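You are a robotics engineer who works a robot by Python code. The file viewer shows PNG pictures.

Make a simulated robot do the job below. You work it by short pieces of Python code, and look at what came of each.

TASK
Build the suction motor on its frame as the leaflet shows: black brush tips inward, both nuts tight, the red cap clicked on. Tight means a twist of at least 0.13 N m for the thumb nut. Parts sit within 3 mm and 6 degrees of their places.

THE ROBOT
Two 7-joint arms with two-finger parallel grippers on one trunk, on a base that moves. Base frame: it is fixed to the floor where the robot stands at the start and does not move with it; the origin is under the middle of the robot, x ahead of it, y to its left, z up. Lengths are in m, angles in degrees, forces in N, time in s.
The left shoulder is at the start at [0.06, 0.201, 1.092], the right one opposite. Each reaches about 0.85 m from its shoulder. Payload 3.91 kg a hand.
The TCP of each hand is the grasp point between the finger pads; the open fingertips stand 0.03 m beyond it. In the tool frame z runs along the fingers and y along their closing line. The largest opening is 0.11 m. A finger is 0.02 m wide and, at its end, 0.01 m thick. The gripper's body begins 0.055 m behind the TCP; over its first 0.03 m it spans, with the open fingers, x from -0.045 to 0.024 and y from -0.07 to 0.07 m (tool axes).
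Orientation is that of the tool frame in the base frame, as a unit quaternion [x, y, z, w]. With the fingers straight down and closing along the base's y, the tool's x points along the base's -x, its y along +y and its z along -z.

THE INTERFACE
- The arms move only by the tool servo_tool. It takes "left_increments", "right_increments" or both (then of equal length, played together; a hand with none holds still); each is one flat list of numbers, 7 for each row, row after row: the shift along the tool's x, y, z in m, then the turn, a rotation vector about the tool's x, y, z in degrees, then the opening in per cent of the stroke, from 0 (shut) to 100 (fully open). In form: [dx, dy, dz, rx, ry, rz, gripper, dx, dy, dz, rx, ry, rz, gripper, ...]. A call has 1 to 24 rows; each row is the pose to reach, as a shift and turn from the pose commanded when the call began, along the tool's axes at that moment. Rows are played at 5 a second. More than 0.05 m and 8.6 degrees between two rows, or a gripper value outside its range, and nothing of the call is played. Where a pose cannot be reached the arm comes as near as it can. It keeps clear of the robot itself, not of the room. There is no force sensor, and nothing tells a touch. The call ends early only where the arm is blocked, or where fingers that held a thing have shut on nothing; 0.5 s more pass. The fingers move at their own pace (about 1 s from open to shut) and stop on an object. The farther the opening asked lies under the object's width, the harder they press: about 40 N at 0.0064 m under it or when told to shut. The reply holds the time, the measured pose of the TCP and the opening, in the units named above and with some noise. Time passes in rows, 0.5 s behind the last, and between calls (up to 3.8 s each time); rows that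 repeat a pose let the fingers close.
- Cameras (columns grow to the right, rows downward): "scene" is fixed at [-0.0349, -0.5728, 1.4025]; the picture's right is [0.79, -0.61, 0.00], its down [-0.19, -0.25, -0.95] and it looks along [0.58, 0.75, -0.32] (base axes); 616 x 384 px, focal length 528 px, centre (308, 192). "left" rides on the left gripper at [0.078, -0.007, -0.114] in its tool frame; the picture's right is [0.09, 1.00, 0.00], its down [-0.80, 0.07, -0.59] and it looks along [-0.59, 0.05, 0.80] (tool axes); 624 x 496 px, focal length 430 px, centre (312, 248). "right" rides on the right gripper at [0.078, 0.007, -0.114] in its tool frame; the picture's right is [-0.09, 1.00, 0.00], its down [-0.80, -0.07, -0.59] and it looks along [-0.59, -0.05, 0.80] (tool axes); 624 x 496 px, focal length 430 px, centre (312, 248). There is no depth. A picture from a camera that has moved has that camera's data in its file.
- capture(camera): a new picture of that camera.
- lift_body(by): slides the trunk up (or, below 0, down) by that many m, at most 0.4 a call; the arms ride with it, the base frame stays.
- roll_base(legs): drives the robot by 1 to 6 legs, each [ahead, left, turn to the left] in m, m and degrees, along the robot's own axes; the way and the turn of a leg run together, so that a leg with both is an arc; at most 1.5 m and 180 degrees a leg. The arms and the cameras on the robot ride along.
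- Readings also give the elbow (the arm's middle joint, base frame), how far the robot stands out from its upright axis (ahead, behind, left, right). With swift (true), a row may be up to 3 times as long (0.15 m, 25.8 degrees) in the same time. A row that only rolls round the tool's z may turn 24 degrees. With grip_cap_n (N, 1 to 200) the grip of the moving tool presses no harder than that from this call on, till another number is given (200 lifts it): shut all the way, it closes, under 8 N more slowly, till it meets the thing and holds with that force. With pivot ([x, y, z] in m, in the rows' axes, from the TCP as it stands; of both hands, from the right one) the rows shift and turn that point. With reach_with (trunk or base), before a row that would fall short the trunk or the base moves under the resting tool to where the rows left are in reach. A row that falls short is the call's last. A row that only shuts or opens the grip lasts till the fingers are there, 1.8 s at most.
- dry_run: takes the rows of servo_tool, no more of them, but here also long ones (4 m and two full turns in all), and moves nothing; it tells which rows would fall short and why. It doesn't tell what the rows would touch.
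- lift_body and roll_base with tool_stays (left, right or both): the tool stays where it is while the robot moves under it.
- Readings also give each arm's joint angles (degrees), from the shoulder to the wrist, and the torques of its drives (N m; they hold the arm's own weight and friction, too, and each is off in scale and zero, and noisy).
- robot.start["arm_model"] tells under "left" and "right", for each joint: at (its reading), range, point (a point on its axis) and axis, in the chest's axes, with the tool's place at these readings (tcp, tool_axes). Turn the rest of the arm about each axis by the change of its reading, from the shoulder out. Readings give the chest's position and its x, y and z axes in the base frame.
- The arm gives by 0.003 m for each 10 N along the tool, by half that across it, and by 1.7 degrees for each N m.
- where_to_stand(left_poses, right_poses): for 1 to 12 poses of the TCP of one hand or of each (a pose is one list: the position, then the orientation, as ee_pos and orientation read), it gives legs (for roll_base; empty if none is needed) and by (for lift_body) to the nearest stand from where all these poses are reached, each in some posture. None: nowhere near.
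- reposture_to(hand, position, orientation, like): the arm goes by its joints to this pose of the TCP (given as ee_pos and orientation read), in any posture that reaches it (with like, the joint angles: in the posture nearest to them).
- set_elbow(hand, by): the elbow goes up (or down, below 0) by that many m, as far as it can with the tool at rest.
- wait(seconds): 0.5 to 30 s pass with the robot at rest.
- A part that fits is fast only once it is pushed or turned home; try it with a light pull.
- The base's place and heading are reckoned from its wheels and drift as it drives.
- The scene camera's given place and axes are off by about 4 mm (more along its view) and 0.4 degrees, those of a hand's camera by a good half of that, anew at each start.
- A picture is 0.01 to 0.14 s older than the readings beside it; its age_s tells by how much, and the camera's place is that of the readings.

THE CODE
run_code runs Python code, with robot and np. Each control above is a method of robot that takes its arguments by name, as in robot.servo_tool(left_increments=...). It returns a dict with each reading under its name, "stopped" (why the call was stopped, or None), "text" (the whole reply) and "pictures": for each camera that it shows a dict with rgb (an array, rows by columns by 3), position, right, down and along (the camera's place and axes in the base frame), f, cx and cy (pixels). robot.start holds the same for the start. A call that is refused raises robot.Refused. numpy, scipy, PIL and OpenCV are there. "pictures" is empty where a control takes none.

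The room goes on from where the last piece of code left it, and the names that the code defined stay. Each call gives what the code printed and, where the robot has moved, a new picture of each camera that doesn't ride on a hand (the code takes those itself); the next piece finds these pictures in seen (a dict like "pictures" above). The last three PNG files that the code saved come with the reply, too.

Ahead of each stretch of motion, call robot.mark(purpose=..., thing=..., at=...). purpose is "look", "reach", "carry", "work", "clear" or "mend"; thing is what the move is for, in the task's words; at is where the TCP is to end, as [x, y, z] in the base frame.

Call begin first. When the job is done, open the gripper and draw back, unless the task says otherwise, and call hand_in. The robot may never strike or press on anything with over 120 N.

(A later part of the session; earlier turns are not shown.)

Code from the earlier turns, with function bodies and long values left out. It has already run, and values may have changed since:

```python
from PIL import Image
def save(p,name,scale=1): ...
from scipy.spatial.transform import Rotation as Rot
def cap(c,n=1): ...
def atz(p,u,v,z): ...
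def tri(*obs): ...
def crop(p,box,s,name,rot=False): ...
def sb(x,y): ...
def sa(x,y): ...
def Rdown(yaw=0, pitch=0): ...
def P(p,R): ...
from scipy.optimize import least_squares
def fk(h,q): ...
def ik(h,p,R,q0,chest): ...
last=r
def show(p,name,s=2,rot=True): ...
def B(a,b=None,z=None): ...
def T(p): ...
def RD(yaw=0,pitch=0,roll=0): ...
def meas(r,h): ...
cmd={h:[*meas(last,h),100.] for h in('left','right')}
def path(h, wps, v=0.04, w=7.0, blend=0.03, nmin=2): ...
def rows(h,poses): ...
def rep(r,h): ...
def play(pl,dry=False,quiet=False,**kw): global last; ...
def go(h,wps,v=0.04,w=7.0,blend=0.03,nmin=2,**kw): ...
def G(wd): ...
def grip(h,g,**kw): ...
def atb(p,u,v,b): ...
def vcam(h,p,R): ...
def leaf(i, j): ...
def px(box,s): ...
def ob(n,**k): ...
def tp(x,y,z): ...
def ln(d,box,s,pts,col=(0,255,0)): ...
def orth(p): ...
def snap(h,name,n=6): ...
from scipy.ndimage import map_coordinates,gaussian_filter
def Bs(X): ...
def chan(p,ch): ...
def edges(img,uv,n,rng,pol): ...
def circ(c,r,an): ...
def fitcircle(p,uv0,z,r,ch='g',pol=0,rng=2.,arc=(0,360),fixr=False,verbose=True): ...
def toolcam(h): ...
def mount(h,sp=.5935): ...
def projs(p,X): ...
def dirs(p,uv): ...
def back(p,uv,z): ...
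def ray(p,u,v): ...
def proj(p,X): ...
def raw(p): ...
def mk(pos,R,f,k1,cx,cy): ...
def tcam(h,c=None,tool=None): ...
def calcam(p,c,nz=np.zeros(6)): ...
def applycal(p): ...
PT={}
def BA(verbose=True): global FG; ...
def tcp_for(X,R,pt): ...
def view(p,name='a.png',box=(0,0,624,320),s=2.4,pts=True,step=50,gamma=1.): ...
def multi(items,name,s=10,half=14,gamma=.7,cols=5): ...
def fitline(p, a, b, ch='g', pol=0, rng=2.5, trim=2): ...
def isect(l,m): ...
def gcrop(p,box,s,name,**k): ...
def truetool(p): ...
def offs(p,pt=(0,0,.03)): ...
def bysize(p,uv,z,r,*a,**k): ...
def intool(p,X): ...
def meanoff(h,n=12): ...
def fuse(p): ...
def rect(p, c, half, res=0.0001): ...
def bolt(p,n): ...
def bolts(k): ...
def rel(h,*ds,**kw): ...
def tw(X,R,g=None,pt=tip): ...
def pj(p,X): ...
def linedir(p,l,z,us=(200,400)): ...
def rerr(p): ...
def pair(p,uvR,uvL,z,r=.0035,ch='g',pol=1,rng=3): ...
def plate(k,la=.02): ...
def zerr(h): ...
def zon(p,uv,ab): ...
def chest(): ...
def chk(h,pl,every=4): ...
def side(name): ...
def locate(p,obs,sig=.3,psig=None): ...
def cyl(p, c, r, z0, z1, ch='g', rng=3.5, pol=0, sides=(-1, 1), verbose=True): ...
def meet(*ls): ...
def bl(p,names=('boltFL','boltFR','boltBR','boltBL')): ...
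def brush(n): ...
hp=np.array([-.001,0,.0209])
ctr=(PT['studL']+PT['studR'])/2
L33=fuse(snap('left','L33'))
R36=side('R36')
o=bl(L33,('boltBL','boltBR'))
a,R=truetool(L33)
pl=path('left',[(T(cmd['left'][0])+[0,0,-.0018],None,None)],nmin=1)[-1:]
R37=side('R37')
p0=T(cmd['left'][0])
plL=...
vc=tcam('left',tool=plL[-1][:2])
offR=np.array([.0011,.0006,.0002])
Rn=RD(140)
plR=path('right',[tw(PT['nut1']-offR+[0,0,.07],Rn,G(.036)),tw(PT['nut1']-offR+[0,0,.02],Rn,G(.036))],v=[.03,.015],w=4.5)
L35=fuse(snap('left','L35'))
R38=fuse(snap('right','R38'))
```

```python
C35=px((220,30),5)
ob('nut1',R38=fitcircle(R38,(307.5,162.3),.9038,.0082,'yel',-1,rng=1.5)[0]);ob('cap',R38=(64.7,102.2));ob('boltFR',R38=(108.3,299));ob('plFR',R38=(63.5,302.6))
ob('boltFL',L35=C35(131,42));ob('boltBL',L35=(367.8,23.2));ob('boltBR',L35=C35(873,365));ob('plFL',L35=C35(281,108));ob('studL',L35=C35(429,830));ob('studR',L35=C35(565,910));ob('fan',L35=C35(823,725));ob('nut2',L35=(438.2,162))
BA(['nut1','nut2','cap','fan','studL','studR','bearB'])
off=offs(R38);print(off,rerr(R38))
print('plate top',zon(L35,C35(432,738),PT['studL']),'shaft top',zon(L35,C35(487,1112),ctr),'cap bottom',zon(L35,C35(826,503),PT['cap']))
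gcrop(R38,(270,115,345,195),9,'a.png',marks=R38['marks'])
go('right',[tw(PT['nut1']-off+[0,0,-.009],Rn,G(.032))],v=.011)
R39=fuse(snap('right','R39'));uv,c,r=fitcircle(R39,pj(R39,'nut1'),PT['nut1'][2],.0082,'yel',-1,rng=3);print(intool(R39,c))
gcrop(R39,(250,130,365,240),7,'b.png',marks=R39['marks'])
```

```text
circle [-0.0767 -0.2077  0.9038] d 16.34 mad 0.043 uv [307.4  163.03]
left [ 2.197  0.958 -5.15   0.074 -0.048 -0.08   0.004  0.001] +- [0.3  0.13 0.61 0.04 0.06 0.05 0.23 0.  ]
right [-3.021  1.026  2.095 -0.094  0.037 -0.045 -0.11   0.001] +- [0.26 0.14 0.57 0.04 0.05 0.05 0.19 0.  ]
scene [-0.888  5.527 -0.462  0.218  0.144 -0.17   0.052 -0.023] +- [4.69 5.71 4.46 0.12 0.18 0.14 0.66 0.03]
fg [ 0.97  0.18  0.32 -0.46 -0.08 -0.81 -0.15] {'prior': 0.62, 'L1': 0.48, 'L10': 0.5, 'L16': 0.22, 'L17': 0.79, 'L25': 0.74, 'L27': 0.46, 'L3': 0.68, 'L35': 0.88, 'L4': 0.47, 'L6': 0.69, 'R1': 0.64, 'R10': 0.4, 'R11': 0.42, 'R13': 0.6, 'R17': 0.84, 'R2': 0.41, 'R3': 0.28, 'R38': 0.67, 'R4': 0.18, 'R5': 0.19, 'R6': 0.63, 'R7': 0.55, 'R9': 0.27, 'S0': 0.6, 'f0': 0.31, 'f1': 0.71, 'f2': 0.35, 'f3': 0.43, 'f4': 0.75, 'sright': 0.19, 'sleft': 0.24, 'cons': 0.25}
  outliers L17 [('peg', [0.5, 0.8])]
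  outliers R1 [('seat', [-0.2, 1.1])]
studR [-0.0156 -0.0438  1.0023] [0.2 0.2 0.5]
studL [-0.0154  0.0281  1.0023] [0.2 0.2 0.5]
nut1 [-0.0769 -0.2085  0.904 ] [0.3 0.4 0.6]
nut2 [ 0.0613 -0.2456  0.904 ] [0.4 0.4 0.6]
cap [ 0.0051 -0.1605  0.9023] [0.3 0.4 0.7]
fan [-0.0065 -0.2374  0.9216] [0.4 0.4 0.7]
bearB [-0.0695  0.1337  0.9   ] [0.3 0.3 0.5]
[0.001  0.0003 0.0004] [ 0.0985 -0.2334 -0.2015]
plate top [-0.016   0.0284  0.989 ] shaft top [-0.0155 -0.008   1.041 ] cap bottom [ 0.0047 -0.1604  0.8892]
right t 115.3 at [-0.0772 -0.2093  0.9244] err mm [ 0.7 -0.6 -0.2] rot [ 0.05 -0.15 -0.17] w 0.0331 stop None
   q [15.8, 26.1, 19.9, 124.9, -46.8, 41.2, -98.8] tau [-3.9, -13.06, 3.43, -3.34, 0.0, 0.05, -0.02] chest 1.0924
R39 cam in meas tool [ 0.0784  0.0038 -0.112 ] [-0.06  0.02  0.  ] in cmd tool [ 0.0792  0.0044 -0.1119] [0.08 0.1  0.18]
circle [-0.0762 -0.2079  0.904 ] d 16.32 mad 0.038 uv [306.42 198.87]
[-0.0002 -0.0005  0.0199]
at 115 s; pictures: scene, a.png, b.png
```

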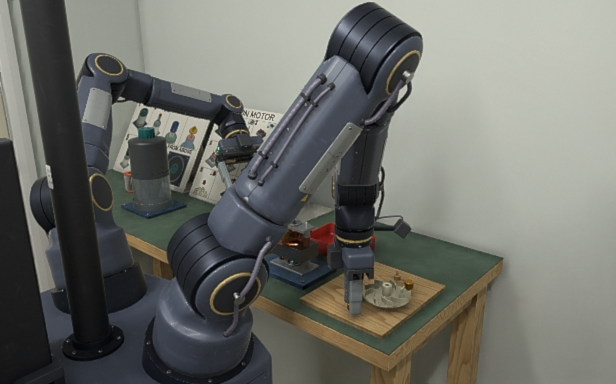

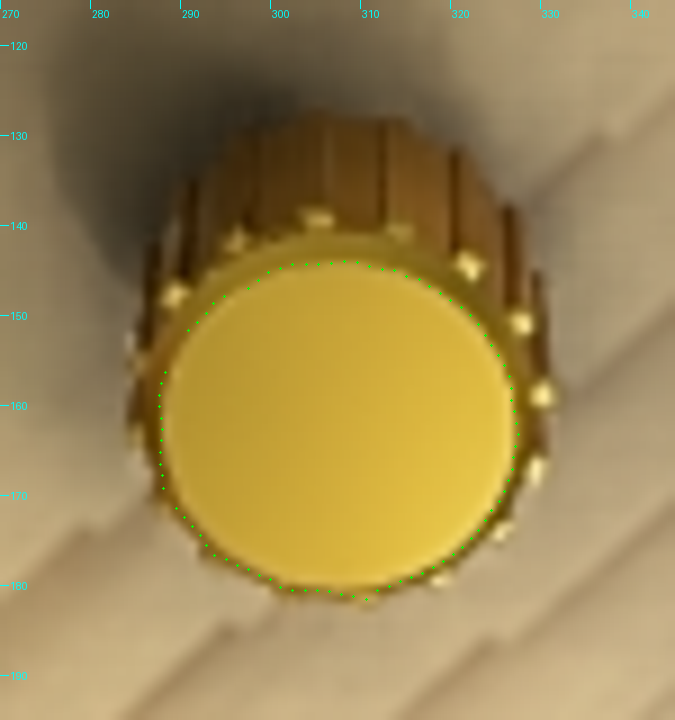

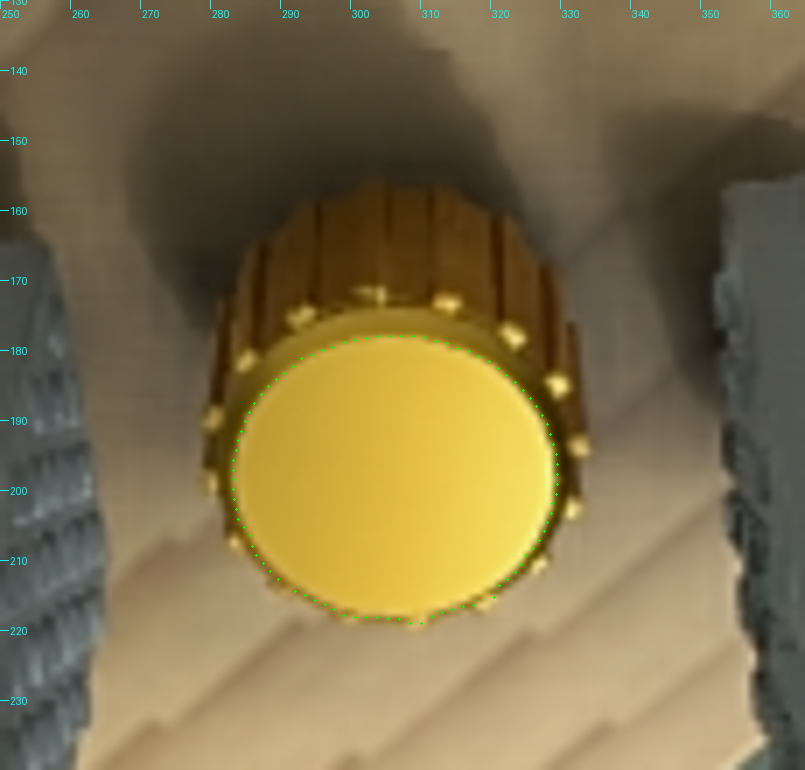

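```python
p,R,g=cmd['right']
play({'right':[(p+[0,0,.0009],R,g),(p+[0,0,.0009],R,0)]},grip_cap_n=30)
R40=fuse(snap('right','R40'));uv,c,r=fitcircle(R40,(307.5,197.5),PT['nut1'][2],.0082,'yel',-1,rng=3);print(intool(R40,c))
gcrop(R40,(250,130,365,240),7,'b.png',marks=R40['marks'])
hp=np.array([-.0002,0,.0208]);offR=np.array([.0011,.0007,.0004])
def nutpath(n,yaw):
    p0=T(cmd['right'][0]);c0=np.r_[PT[n][:2],0]-offR;Rq=RD(yaw)
    mid=[tw([-.06,-.09,1.06],RD(yaw-35),pt=hp),tw(c0+[-.02,-.005,1.068],RD(yaw-5),pt=hp),tw(c0+[0,0,1.05],Rq,pt=hp)]
    return path('right',[(p0+[0,0,.04],None,None)]+mid+[tw(c0+[0,0,1.0213],Rq,pt=hp)],v=[.02,.035,.03,.02,.01],blend=.018)
pl=nutpath('studL',222);chk('right',pl,3);play({'right':pl},dry=True)
```

```text
right t 116.7 at [-0.0777 -0.2096  0.9251] err mm [ 0.2 -0.8 -0.4] rot [-0.1   0.05 -0.17] w 0.0171 stop None
   q [15.9, 26.0, 20.1, 124.7, -46.5, 41.6, -99.0] tau [-4.06, -13.65, 3.39, -2.91, 0.07, 0.11, 0.02] chest 1.0924
R40 cam in meas tool [ 0.0776  0.0046 -0.112 ] [ 0.06 -0.09  0.13] in cmd tool [ 0.0782  0.0051 -0.1116] [-0.05 -0.07  0.31]
circle [-0.0773 -0.208   0.904 ] d 16.34 mad 0.039 uv [307.52 198.41]
[-0.0005 -0.0001  0.0207]
0 [-0.0779 -0.2087  0.9351] [  16.   24.   21.  125.  -45.   43. -101.] 0.0 [-0.24 -0.34  1.37]
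3 [-0.0743 -0.1848  0.9887] [  15.   19.   28.  121.  -37.   53. -111.] 0.0 [-0.27 -0.34  1.38]
6 [-0.0665 -0.134   1.038 ] [  10.   20.   36.  115.  -33.   63. -125.] 0.0 [-0.26 -0.33  1.38]
9 [-0.0576 -0.0794  1.081 ] [   3.   24.   42.  106.  -33.   73. -137.] 0.0 [-0.24 -0.32  1.38]
12 [-0.042  -0.0045  1.0866] [  -6.   36.   44.   96.  -38.   78. -147.] 0.0 [-0.18 -0.28  1.36]
15 [-0.0184  0.0271  1.0679] [  -9.   44.   44.   89.  -43.   79. -157.] 0.0 [-0.15 -0.25  1.33]
18 [-0.0164  0.0276  1.0417] [  -9.   46.   43.   91.  -45.   75. -156.] 0.0 [-0.14 -0.25  1.33]
every row is in reach
at 117 s; pictures: scene, b.png
```

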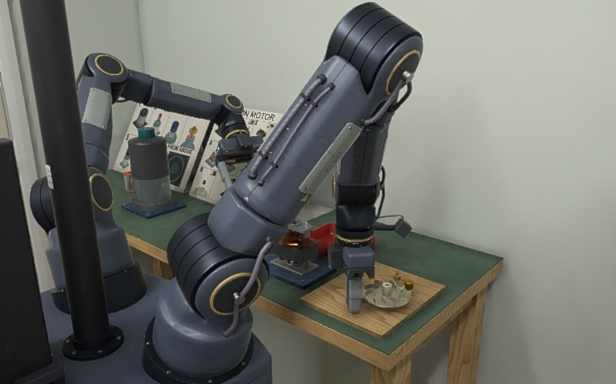

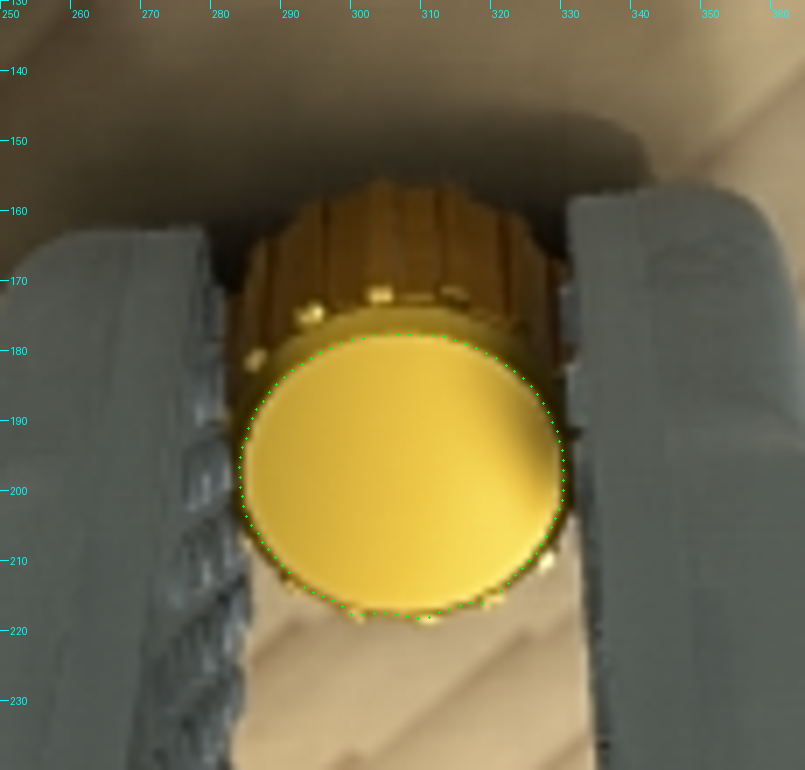

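```python
robot.mark(purpose='carry',thing='first thumb nut',at=B(PT['studL']+[0,0,.027]).tolist())
play({'right':pl})
R41=fuse(snap('right','R41'));view(R41,pts=False)
def sideL():
    p=cap('left',6);p['hand']='left';raw(p);p['tool']=L35['tool'];p['nz']=L35['nz'];return applycal(p)
def axis_marks(p,n,z0,z1): return [pj(p,[PT[n][0],PT[n][1],z]) for z in np.arange(z0,z1,.002)]
L36=sideL();gcrop(L36,(260,150,370,260),9,'b.png',marks=axis_marks(L36,'studL',.99,1.03))
o=bl(R41);print(o);locate(R41,o)
uv,c=bysize(R41,(307.5,198.4),1.021,.00817,'yel',-1);print(uv,c,intool(R41,c));a,R=truetool(R41);print(T(a+R.apply(hp)))
print([l for l in last['text'].split('\n') if 'allow' in l])
```

```text
right t 120.9 at [-0.0153  0.0265  1.0415] err mm [ 1.1 -1.  -0.2] rot [0.   0.   0.03] w 0.0171 stop None
   q [-8.5, 45.7, 42.8, 91.2, -44.9, 75.4, -155.9] tau [-5.04, -17.94, 6.38, -4.46, 0.06, 0.06, 0.0] chest 1.0914
R41 cam in meas tool [ 0.08    0.0052 -0.1142] [-0.04 -0.03 -0.01] in cmd tool [ 0.0802  0.0067 -0.114 ] [-0.04 -0.03 -0.04]
{'boltFL': (np.float64(228.33585789411472), np.float64(121.46200080957014)), 'boltBR': (np.float64(477.72816687160173), np.float64(132.84516145106713))}
locate {'boltFL': [0.0, 0.1], 'boltBR': [-0.0, -0.1]} nz [ 0.21 -0.11 -0.58  0.01  0.    0.02] offs [ 0.0014  0.0001 -0.0007] [-0.05  0.01  0.03]
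(np.float64(307.5394071590378), np.float64(198.45820631897428)) [-0.0151  0.0276  1.021 ] [-0.0001 -0.0001  0.0201]
[-0.0151  0.0276  1.0202]
["right joints allow a turn about the tool's z of: [360.0, -20.0]"]
at 121 s; pictures: scene, a.png, b.png
```

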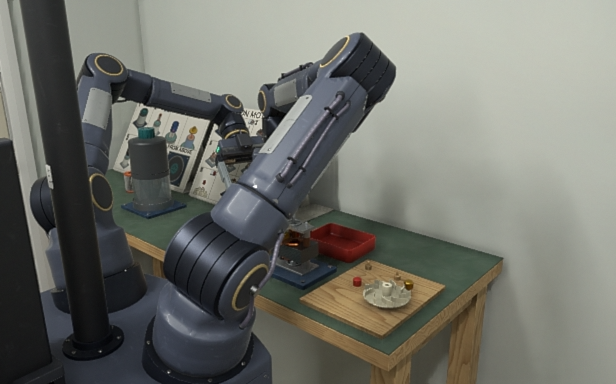

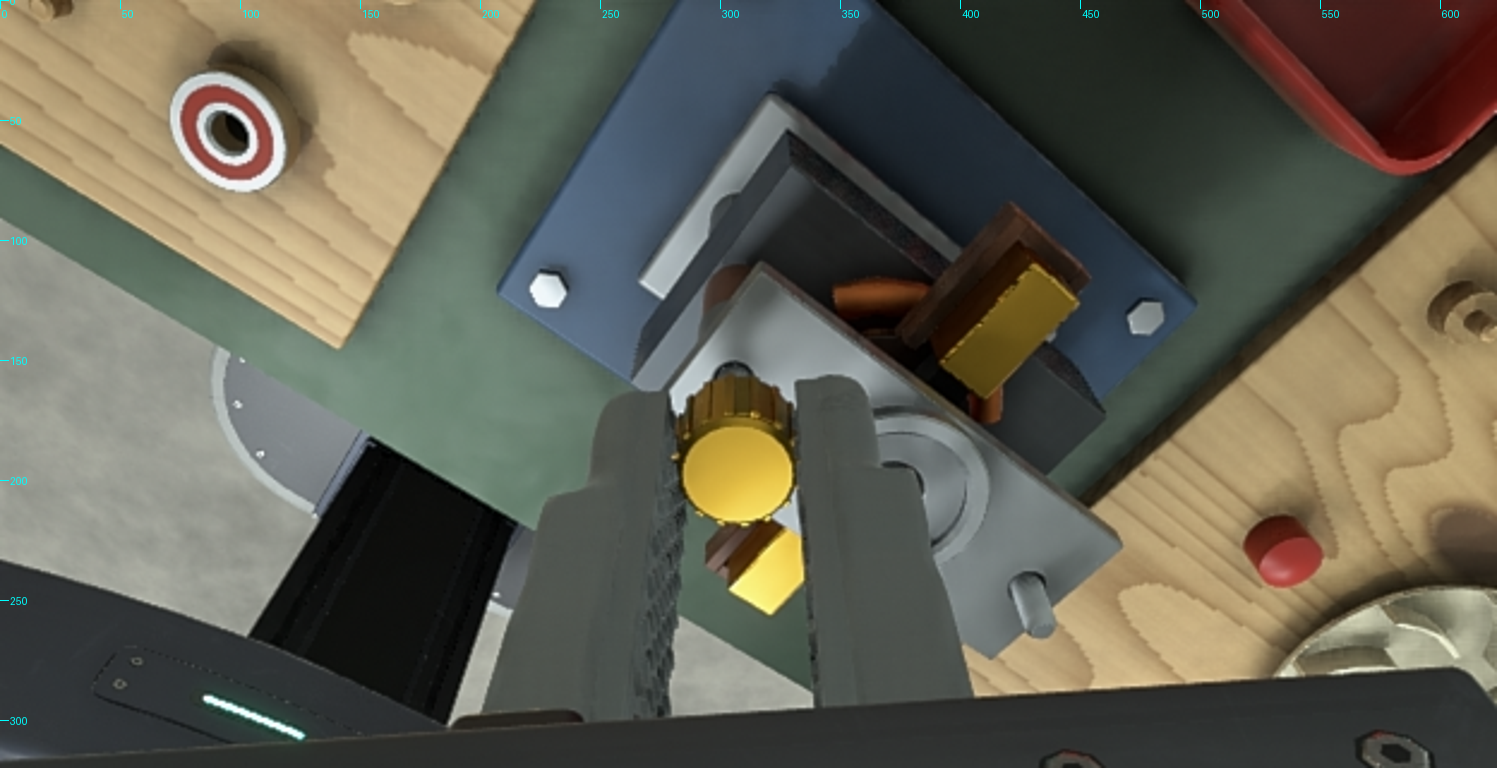

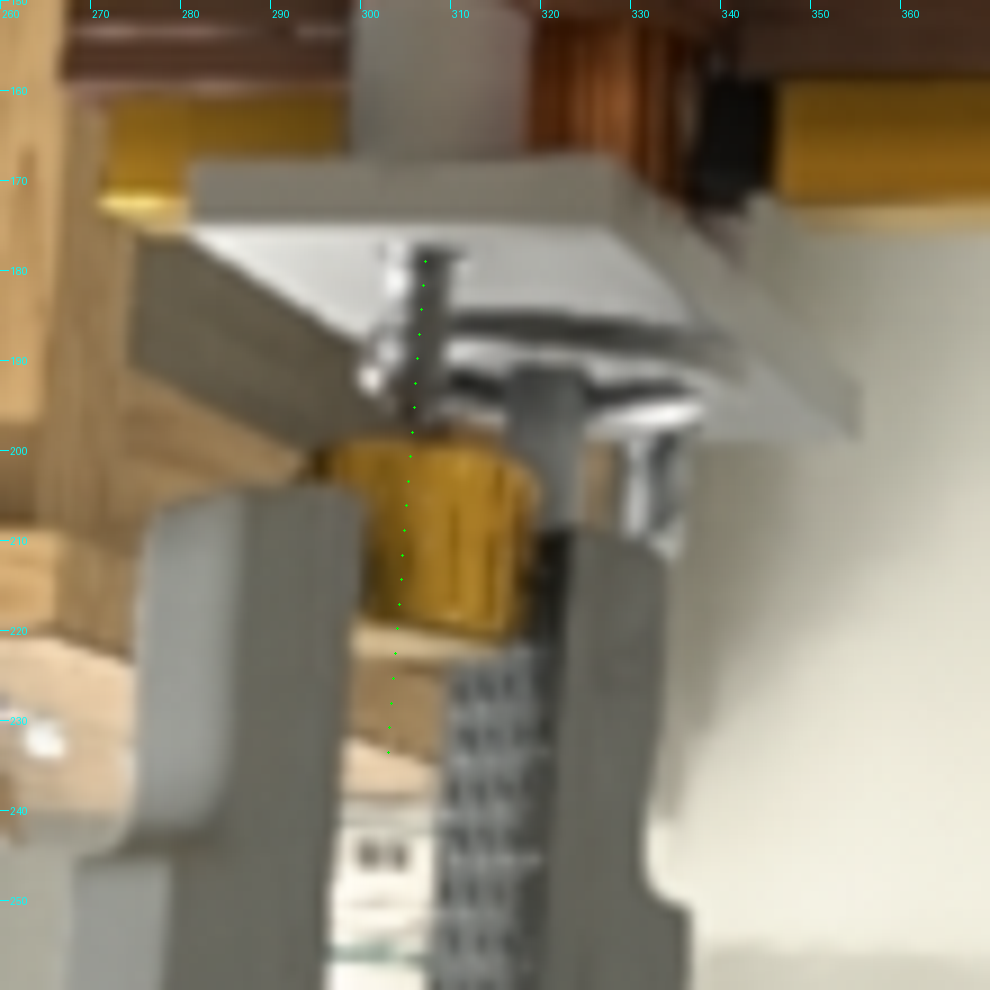

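```python
def nutcheck(name,n='studL',box=(260,150,370,260)):
    p=snap('right',name);p['contact']=True;fuse(p);o=bl(p)
    uvb=pj(p,'bearB')
    if 25<uvb[0]<600 and 25<uvb[1]<150: o['bearB']=fitcircle(p,uvb,.9,.01025,'red',-1,rng=3,verbose=False)[0]
    if o: locate(p,o)
    uv,c,r=fitcircle(p,(307.5,198.4),T(cmd['right'][0])[2]-.0205,.00817,'yel',-1,rng=2.5,verbose=False);a,R=truetool(p)
    print('nut uv',np.round(uv,2),'at',T(a+R.apply(hp)))
    s=sideL();im1=gcrop(s,box,6,None,marks=axis_marks(s,n,.99,1.03));im2=gcrop(p,(225,115,390,280),4,None)
    out=Image.new('RGB',(1320,660));out.paste(im1,(0,0));out.paste(im2,(660,0));out.save('a.png');return p,s
rel('right',[-.0005,.0006,-.001],[-.0005,.0006,-.008],v=[.001,.0025])
R42,L37=nutcheck('R42')
```

```text
right t 122.1 at [-0.0168  0.0276  1.0335] err mm [ 0.1 -0.5 -0.2] rot [-0.03  0.11  0.03] w 0.0171 stop None
   q [-8.5, 46.2, 42.4, 91.9, -45.3, 74.4, -155.4] tau [-4.92, -16.75, 6.09, -4.66, -0.06, -0.02, -0.03] chest 1.0914
R42 cam in meas tool [ 0.0808  0.0068 -0.1138] [-0.12 -0.    0.12] in cmd tool [ 0.0807  0.0072 -0.1134] [-0.07 -0.1   0.09]
locate {'boltFL': [-0.0, 0.0], 'boltBR': [0.1, -0.2], 'bearB': [-0.1, 0.1]} nz [ 0.01 -0.19  1.35  0.01  0.01  0.07] offs [0.001  0.0002 0.001 ] [-0.1   0.08 -0.01]
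nut uv [307.53 198.45] at [-0.016   0.0282  1.0139]
at 122 s; pictures: scene, a.png
```

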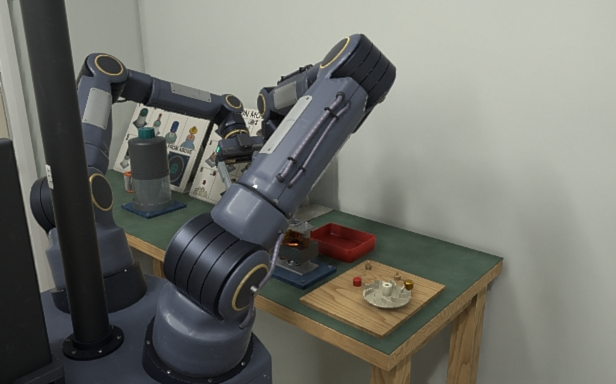

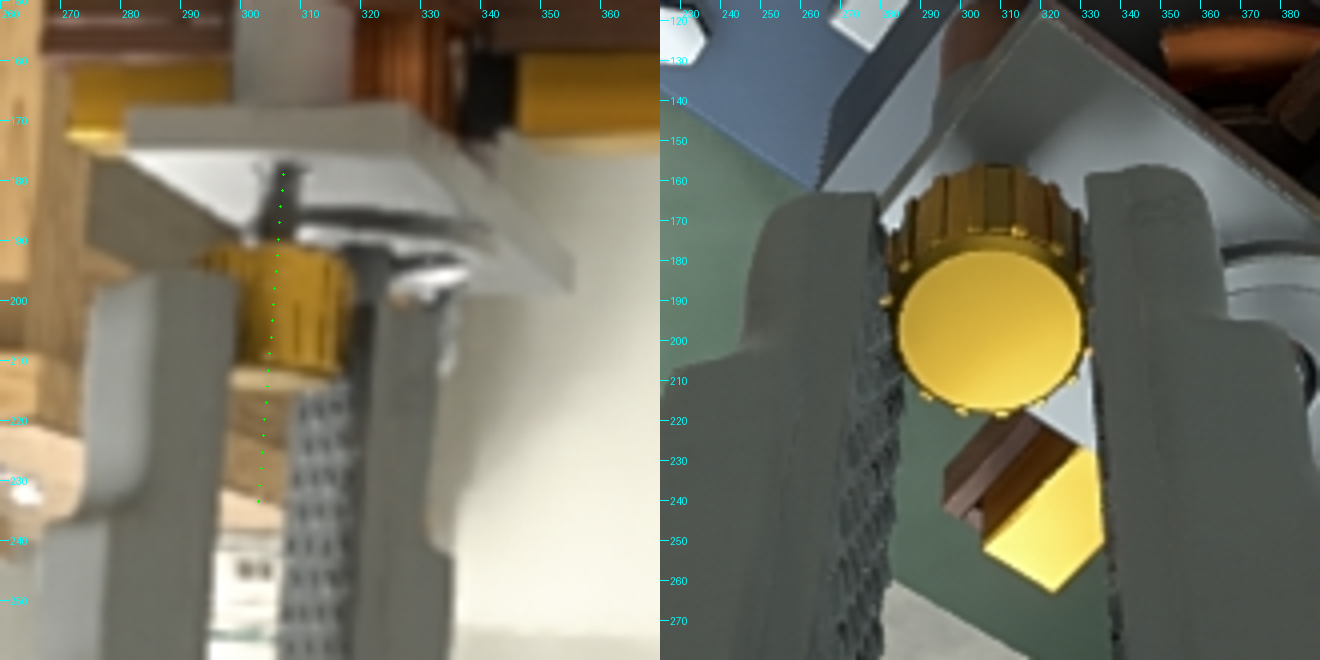

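```python
def track(p,q,box):
    # shift of the patch box from picture p to picture q (px)
    x0,y0,x1,y1=box;A=chan(p,'g');Bq=chan(q,'g');yy,xx=np.mgrid[y0:y1,x0:x1];t=A[y0:y1,x0:x1];t=(t-t.mean())/t.std()
    def f(d):
        v=map_coordinates(Bq,[yy+d[1],xx+d[0]],order=1);return ((v-v.mean())/v.std()-t).ravel()
    best=min(((dx,dy) for dx in range(-4,5) for dy in range(-24,9)),key=lambda d:(f(d)**2).sum())
    return least_squares(f,np.array(best)+.01,diff_step=None).x.round(2)
print(track(L36,L37,(278,204,318,240)))
rel('right',[0,0,-.0022],v=.002)
R43,L38=nutcheck('R43');print(track(L37,L38,(278,197,316,232)))
```

```text
[-0.64 -7.99]
right t 122.9 at [-0.0173  0.0277  1.0312] err mm [-0.4 -0.4 -0.3] rot [0.   0.   0.03] w 0.0171 stop None
   q [-8.4, 46.4, 42.2, 92.2, -45.5, 73.9, -155.3] tau [-4.71, -16.95, 6.4, -4.36, 0.03, -0.02, -0.07] chest 1.0914
R43 cam in meas tool [ 0.0805  0.007  -0.1136] [-0.01  0.05  0.11] in cmd tool [ 0.0799  0.007  -0.1133] [-0.01  0.05  0.08]
locate {'boltFL': [-0.0, 0.0], 'boltBR': [0.1, -0.1], 'bearB': [-0.0, 0.1]} nz [ 0.23 -0.3   0.77  0.01  0.    0.05] offs [0.0007 0.0001 0.0003] [ 0.   -0.01 -0.02]
nut uv [307.51 198.41] at [-0.0163  0.0281  1.011 ]
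[-0.21 -4.21]
at 123 s; pictures: scene, a.png
```

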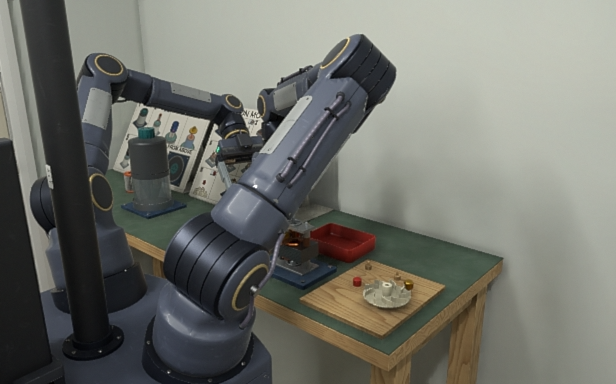

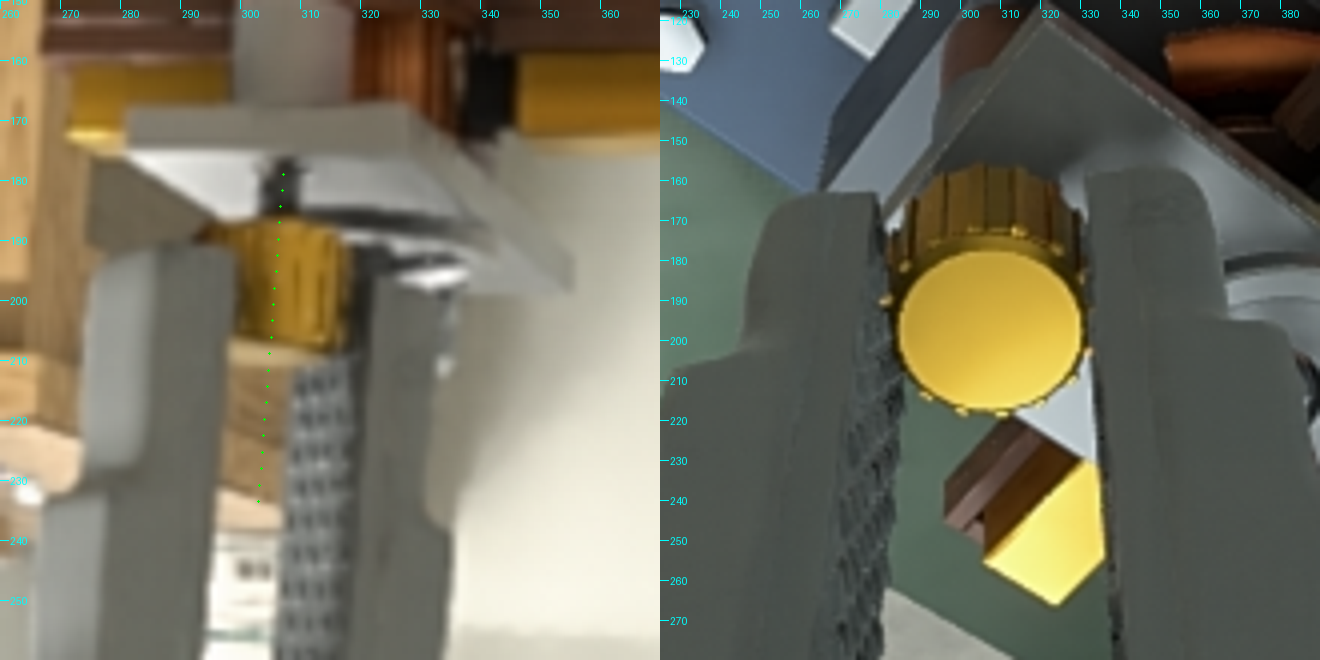

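```python
rel('right',[.0004,0,-.007],v=.002)
R44,L39=nutcheck('R44');print(track(L38,L39,(278,193,316,228)))
```

```text
right t 124.0 at [-0.0163  0.0279  1.0288] err mm [ 0.1 -0.3  4.3] rot [0.   0.   0.03] w 0.0171 stop None
   q [-8.4, 46.7, 42.0, 92.2, -45.8, 73.6, -155.2] tau [-4.34, -12.23, 3.65, -3.16, -0.14, -0.42, 0.01] chest 1.0922
R44 cam in meas tool [ 0.0797  0.0065 -0.114 ] [-0.   -0.06  0.07] in cmd tool [ 0.0796  0.0067 -0.1183] [-0.   -0.06  0.04]
locate {'boltFL': [-0.0, 0.0], 'boltBR': [0.0, -0.1], 'bearB': [0.0, 0.1]} nz [ 0.39 -0.59 -0.63  0.    0.    0.04] offs [ 0.0008 -0.0003  0.0037] [-0.05  0.04 -0.01]
nut uv [307.54 198.37] at [-0.0158  0.0278  1.0074]
[ 1.58 -5.44]
at 124 s; pictures: scene, a.png
```

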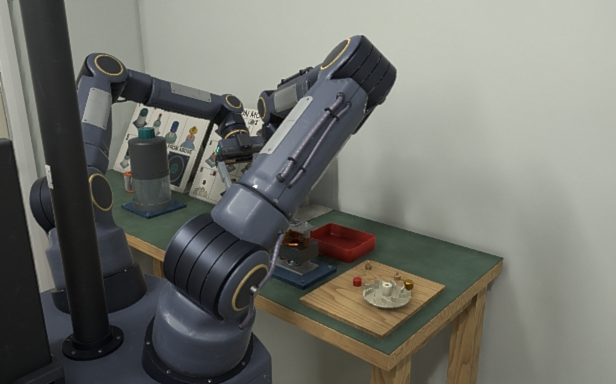

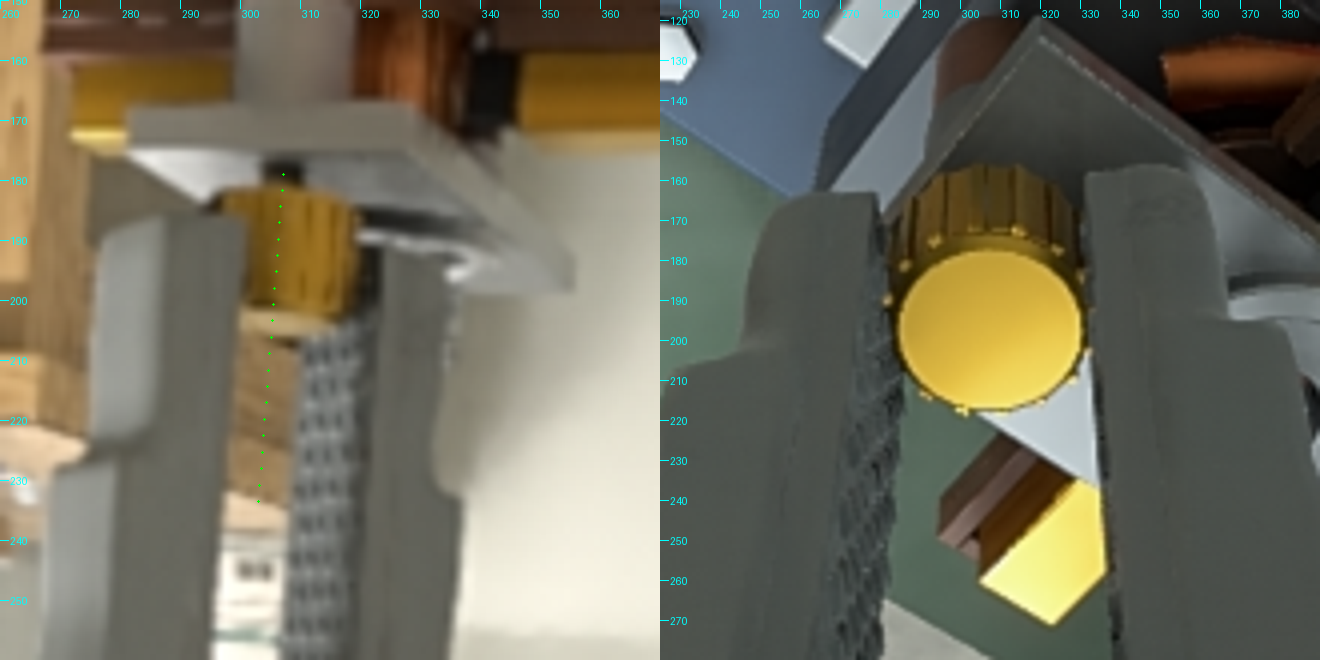

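```python
def turn(h,deg,dz=0.,step=15.,**kw):
    p,R,g=cmd[h];pl=[];s=np.sign(deg);a=0.
    if dz: a=s*min(7.,abs(deg));p=p+[0,0,dz];pl.append((p,R*Rot.from_rotvec([0,0,a],degrees=True),g))
    n=int(np.ceil(abs(deg-a)/step))
    for x in np.linspace(a,deg,n+1)[1:]: pl.append((p,R*Rot.from_rotvec([0,0,x],degrees=True),g))
    return play({h:pl},**kw)
robot.mark(purpose='work',thing='first thumb nut',at=B(PT['studL'][0],PT['studL'][1],1.025).tolist())
turn('right',150,dz=.001)
R45,L40=nutcheck('R45')
```

```text
right t 126.6 at [-0.0164  0.0278  1.0283] err mm [ 0.1 -0.4  2.8] rot [0.   0.   0.41] w 0.0171 stop None
   q [-28.3, 39.8, 11.2, 92.2, -25.6, 63.8, -20.2] tau [-4.23, -13.49, 2.29, -4.69, -0.11, -0.72, -0.03] chest 1.0922
R45 cam in meas tool [ 0.0749  0.0067 -0.1134] [-0.07 -0.04  0.05] in cmd tool [ 0.0753  0.0059 -0.1162] [-0.07 -0.04 -0.37]
locate {'boltFL': [-0.0, -0.1]} nz [ 0.01 -1.89 -0.48 -0.01 -0.    0.  ] offs [ 0.0002 -0.0007  0.0021] [0.05 0.04 0.36]
nut uv [307.19 195.45] at [-0.0161  0.0276  1.0068]
at 127 s; pictures: scene, a.png
```

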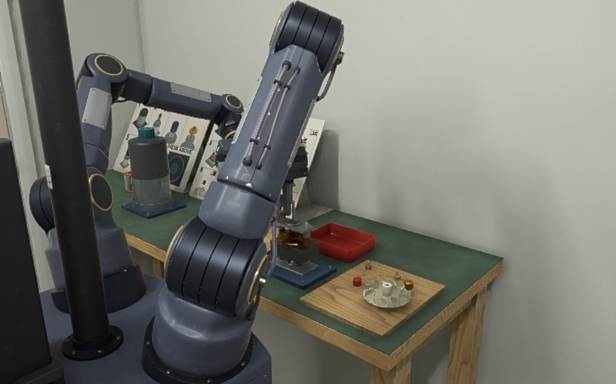

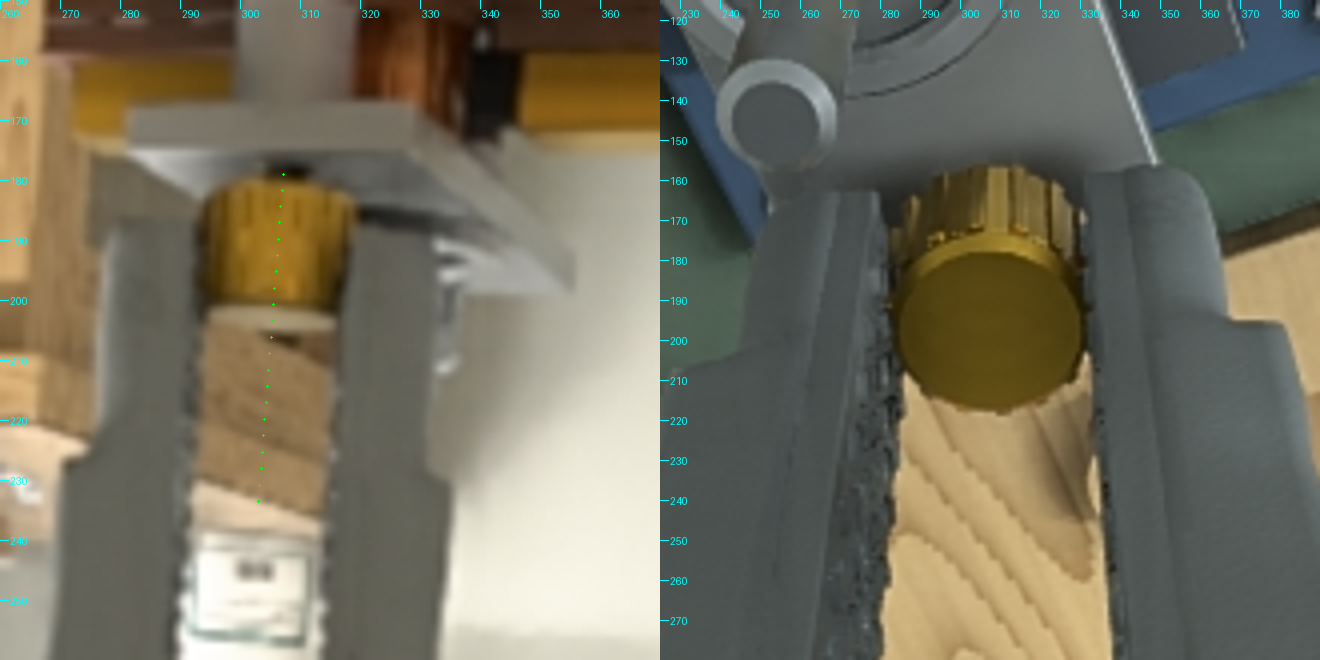

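```python
def allow(): print([l for l in last['text'].split('\n') if 'allow' in l])
allow()
turn('right',190)
R46,L41=nutcheck('R46');allow()
print(track(L40,L41,(298,194,313,206)),track(L39,L40,(302,194,313,206)))
```

```text
["right joints allow a turn about the tool's z of: [260.0, -170.0]"]
right t 129.5 at [-0.0159  0.0288  1.0275] err mm [0.6 0.6 2. ] rot [0.   0.   0.23] w 0.0171 stop None
   q [-59.4, 44.2, -34.7, 92.4, 7.4, 59.9, 144.3] tau [-3.84, -12.76, -1.12, -5.25, 0.19, -0.2, 0.01] chest 1.0922
R46 cam in meas tool [ 0.0772  0.0087 -0.1143] [0.15 0.07 0.12] in cmd tool [ 0.0781  0.0086 -0.1163] [ 0.15  0.07 -0.11]
locate {'boltFL': [-0.0, -0.2], 'boltFR': [0.1, 0.3]} nz [ 1.45  0.18  5.85 -0.02 -0.01 -0.01] offs [ 0.0025 -0.0001  0.008 ] [0.04 0.06 0.11]
nut uv [307.52 198.33] at [-0.014   0.0279  1.0127]
["right joints allow a turn about the tool's z of: [70.0, -360.0]"]
[ 2.12 -0.43] [-3.98 -0.69]
at 130 s; pictures: scene, a.png
```

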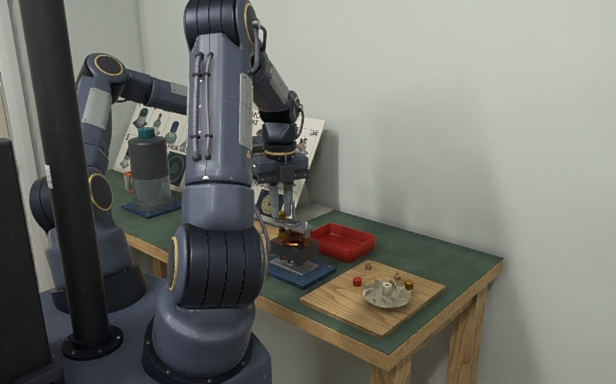

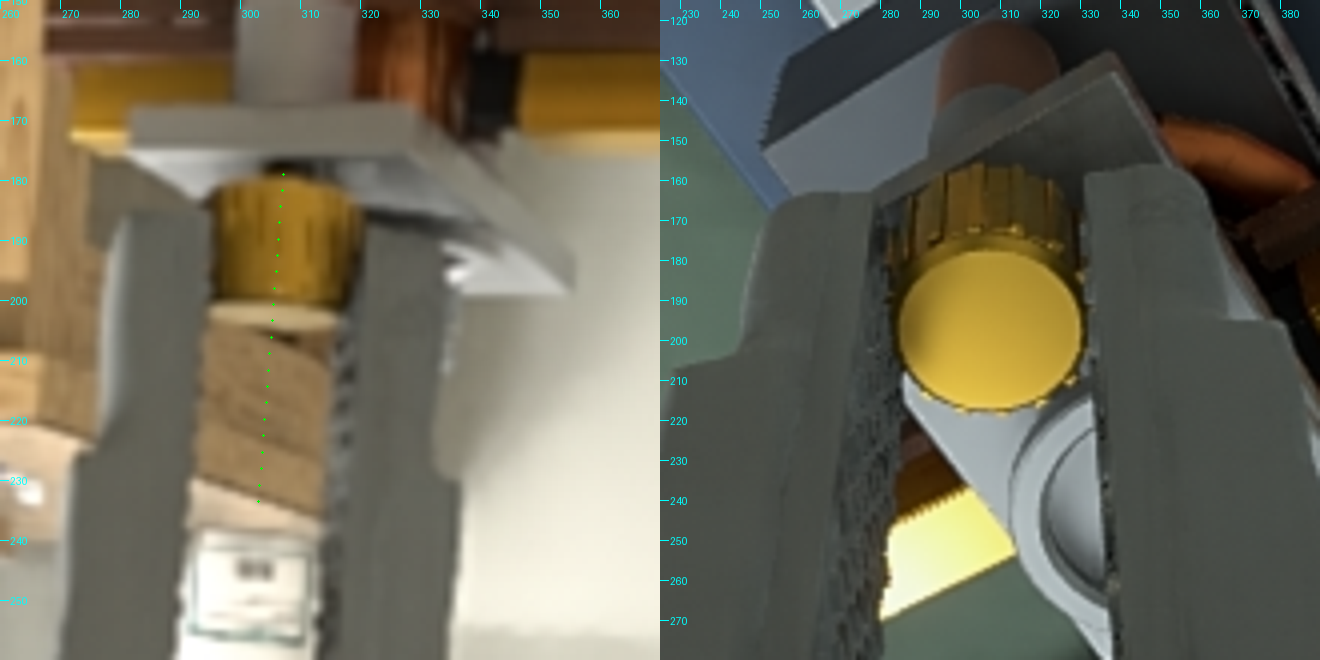

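```python
R46['nz']=np.zeros(6);applycal(R46);view(R46,'a.png')
out=Image.new('RGB',(1500,600))
for i,s in enumerate((L39,L40,L41)):
    out.paste(gcrop(s,(282,160,332,220),10,None),(500*i,0))
    print(track(L39,s,(268,85,350,128)))
out.save('b.png')
for s in(L38,L39,L40,L41):
    l1=fitline(s,(301,180+(6 if s is L38 else 0)),(313,180+(6 if s is L38 else 0)),'r',0,trim=0);l2=fitline(s,(300,200.3+(6 if s is L38 else 0)),(311,201+(6 if s is L38 else 0)),'b',0,trim=0)
    print([round(-(l[0]*306.5+l[2])/l[1],2) for l in(l1,l2)])
S7=cap('scene',8);gcrop(S7,(255,195,325,265),12,'c.png',gamma=.6)
```

```text
[ 0. -0.]
[0.28 0.06]
[0.33 0.41]
[np.float64(186.53), np.float64(207.76)]
[np.float64(181.24), np.float64(202.0)]
[np.float64(180.18), np.float64(201.46)]
[np.float64(179.44), np.float64(200.89)]
at 130 s; pictures: a.png, b.png, c.png
```

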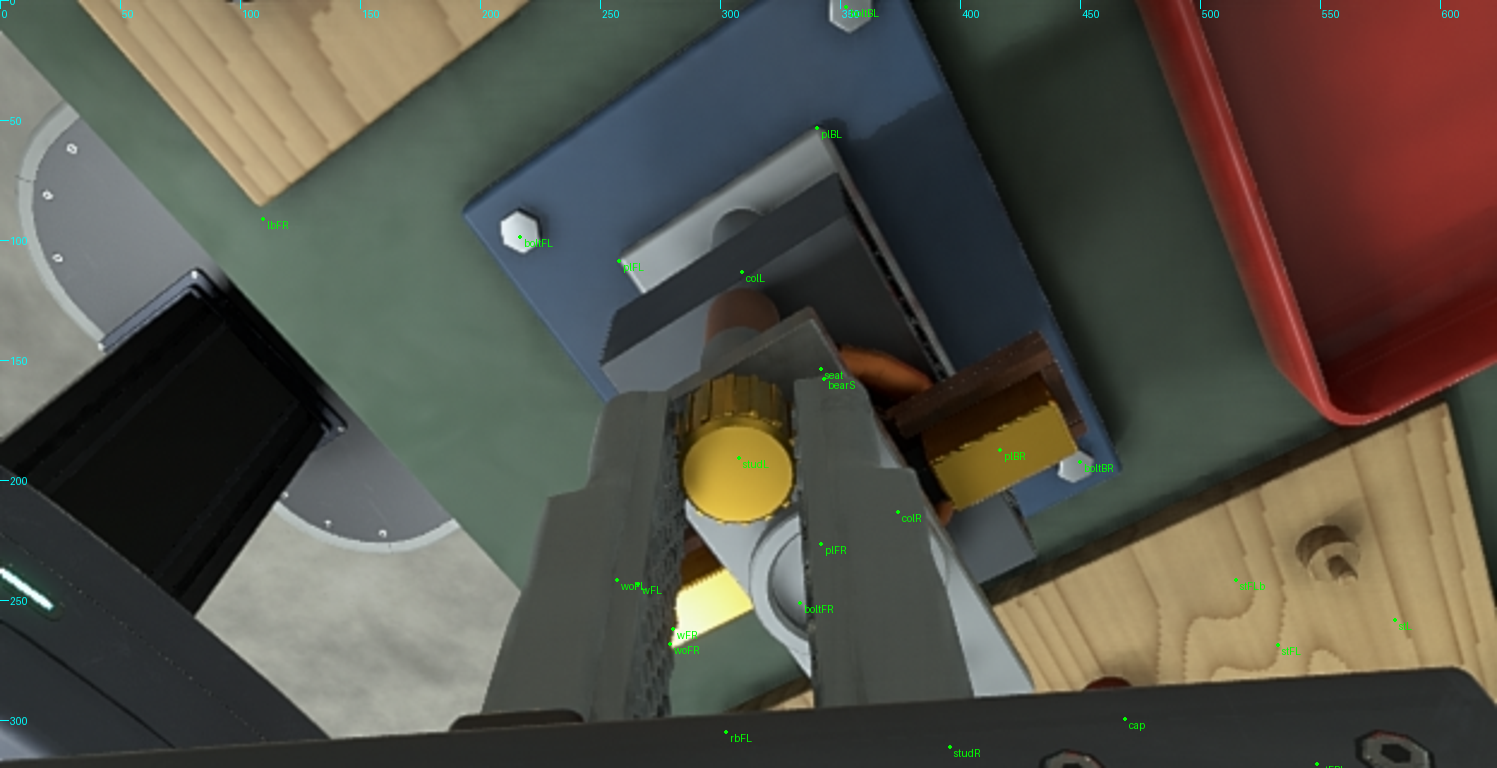

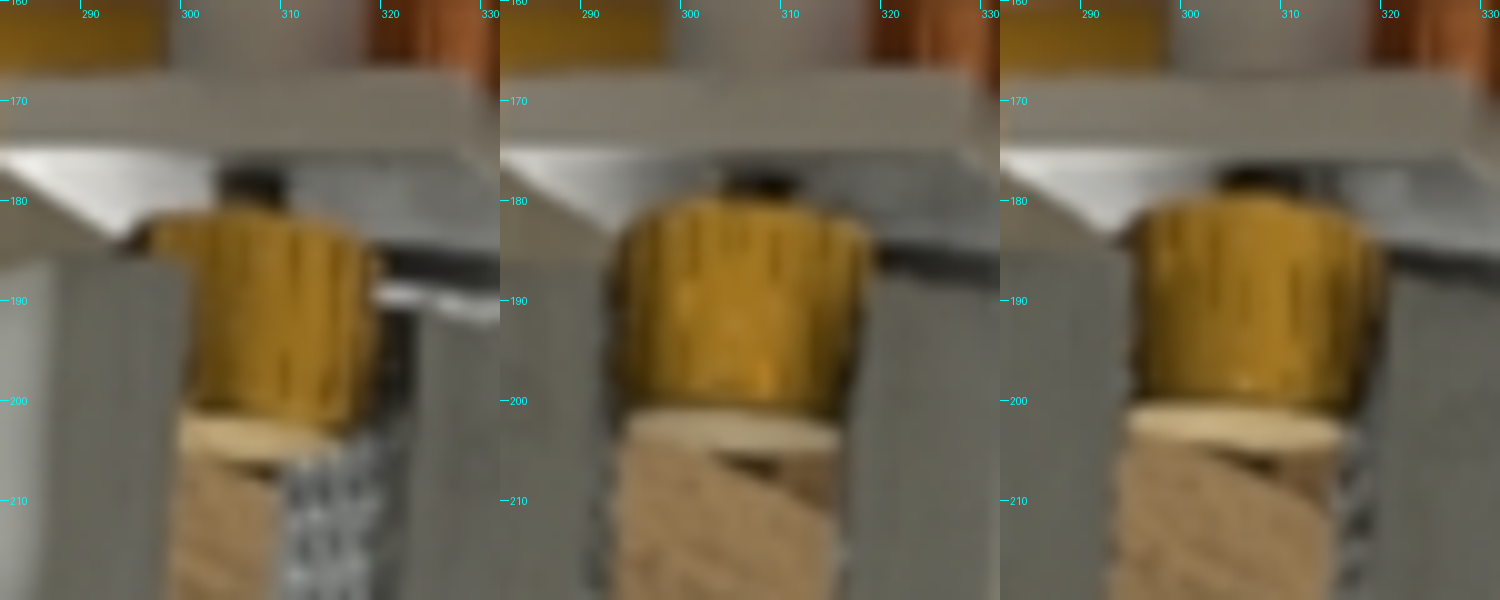

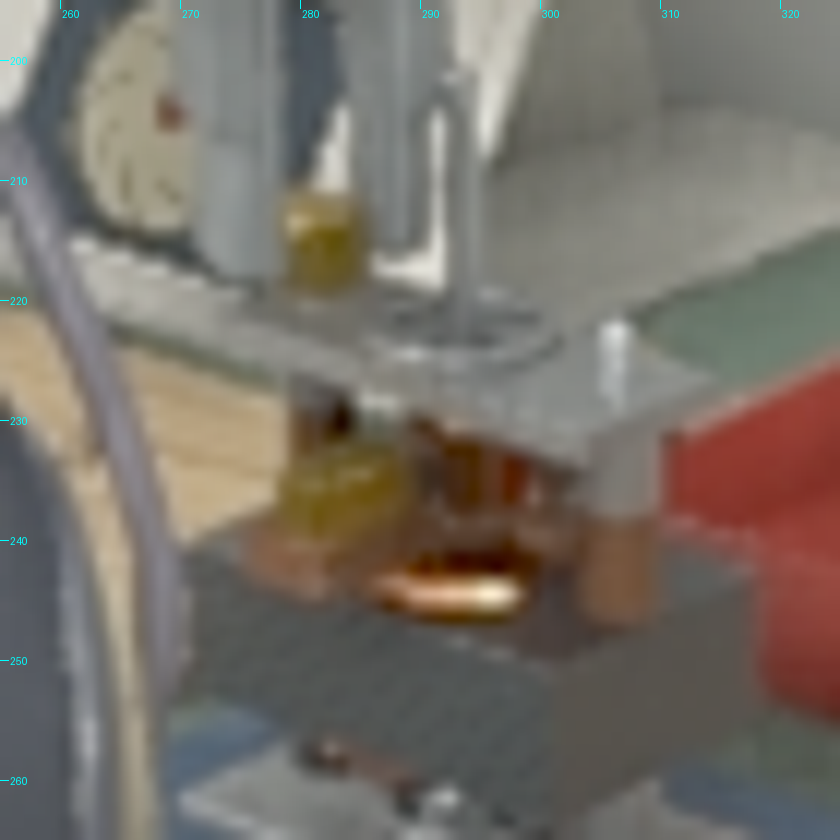

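```python
def nutz(s,u=306.5,vb=179.,vt=200.5):
    d=track(L39,s,(268,85,350,128));u=u+d[0]
    l1=fitline(s,(u-5,vb+d[1]),(u+5,vb+.4+d[1]),'r',0,trim=0,rng=2.5);l2=fitline(s,(u-6,vt-.3+d[1]),(u+4,vt+.3+d[1]),'b',1,trim=0,rng=2.5)
    v=[round(float(-(l[0]*u+l[2])/l[1]-d[1]),2) for l in(l1,l2)];print('nut edges',v);return v
def nutcheck(name,n='studL',box=(270,155,360,245),**k):
    p=snap('right',name);p['contact']=True;fuse(p)
    s=sideL();im1=gcrop(s,box,660/(box[2]-box[0]),None);im2=gcrop(p,(252,135,362,245),6,None)
    out=Image.new('RGB',(1320,660));out.paste(im1,(0,0));out.paste(im2,(660,0));out.save('a.png');return p,s
def rewind(up,deg):
    p,R,g=cmd['right'];p=p+[0,0,up]
    pl=[(p,R,g),(p,R,G(.024))];n=int(np.ceil(deg/18))
    pl+=[(p,R*Rot.from_rotvec([0,0,-x],degrees=True),G(.024)) for x in np.linspace(0,deg,n+1)[1:]]
    play({'right':pl})
rewind(.0022,345)
R47,L42=nutcheck('R47');allow();nutz(L42)
```

```text
right t 134.8 at [-0.0165  0.0278  1.0288] err mm [-0.  -0.4  1.1] rot [0.11 0.04 0.21] w 0.0245 stop None
   q [-7.2, 47.4, 44.0, 92.4, -47.1, 74.3, -159.4] tau [-5.44, -17.05, 6.32, -4.5, 0.0, 0.09, -0.02] chest 1.0924
R47 cam in meas tool [ 0.0789  0.0065 -0.1132] [-0.05 -0.08 -0.05] in cmd tool [ 0.0785  0.0067 -0.1144] [ 0.05 -0.03 -0.26]
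["right joints allow a turn about the tool's z of: [360.0, -20.0]"]
numpy/_core/fromnumeric.py:3860: RuntimeWarning: Mean of empty slice.
  return _methods._mean(a, axis=axis, dtype=dtype,
numpy/_core/_methods.py:144: RuntimeWarning: invalid value encountered in scalar divide
  ret = ret.dtype.type(ret / rcount)
Traceback (most recent call last):
  File "code86", line 16, in <module>
    R47,L42=nutcheck('R47');allow();nutz(L42)
                                    ~~~~^^^^^
  File "code86", line 4, in nutz
    l1=fitline(s,(u-5,vb+d[1]),(u+5,vb+.4+d[1]),'r',0,trim=0,rng=2.5);l2=fitline(s,(u-6,vt-.3+d[1]),(u+4,vt+.3+d[1]),'b',1,trim=0,rng=2.5)
                                                                         ~~~~~~~^^^^^^^^^^^^^^^^^^^^^^^^^^^^^^^^^^^^^^^^^^^^^^^^^^^^^^^^^^
  File "code20", line 17, in fitline
    s=least_squares(lambda x:x[0]+(x[1]-x[0])*ss[ok]/L-o,[np.median(o)]*2,loss='cauchy',f_scale=.2)
ValueError: Initial guess is outside of provided bounds
at 135 s; pictures: scene, a.png
```

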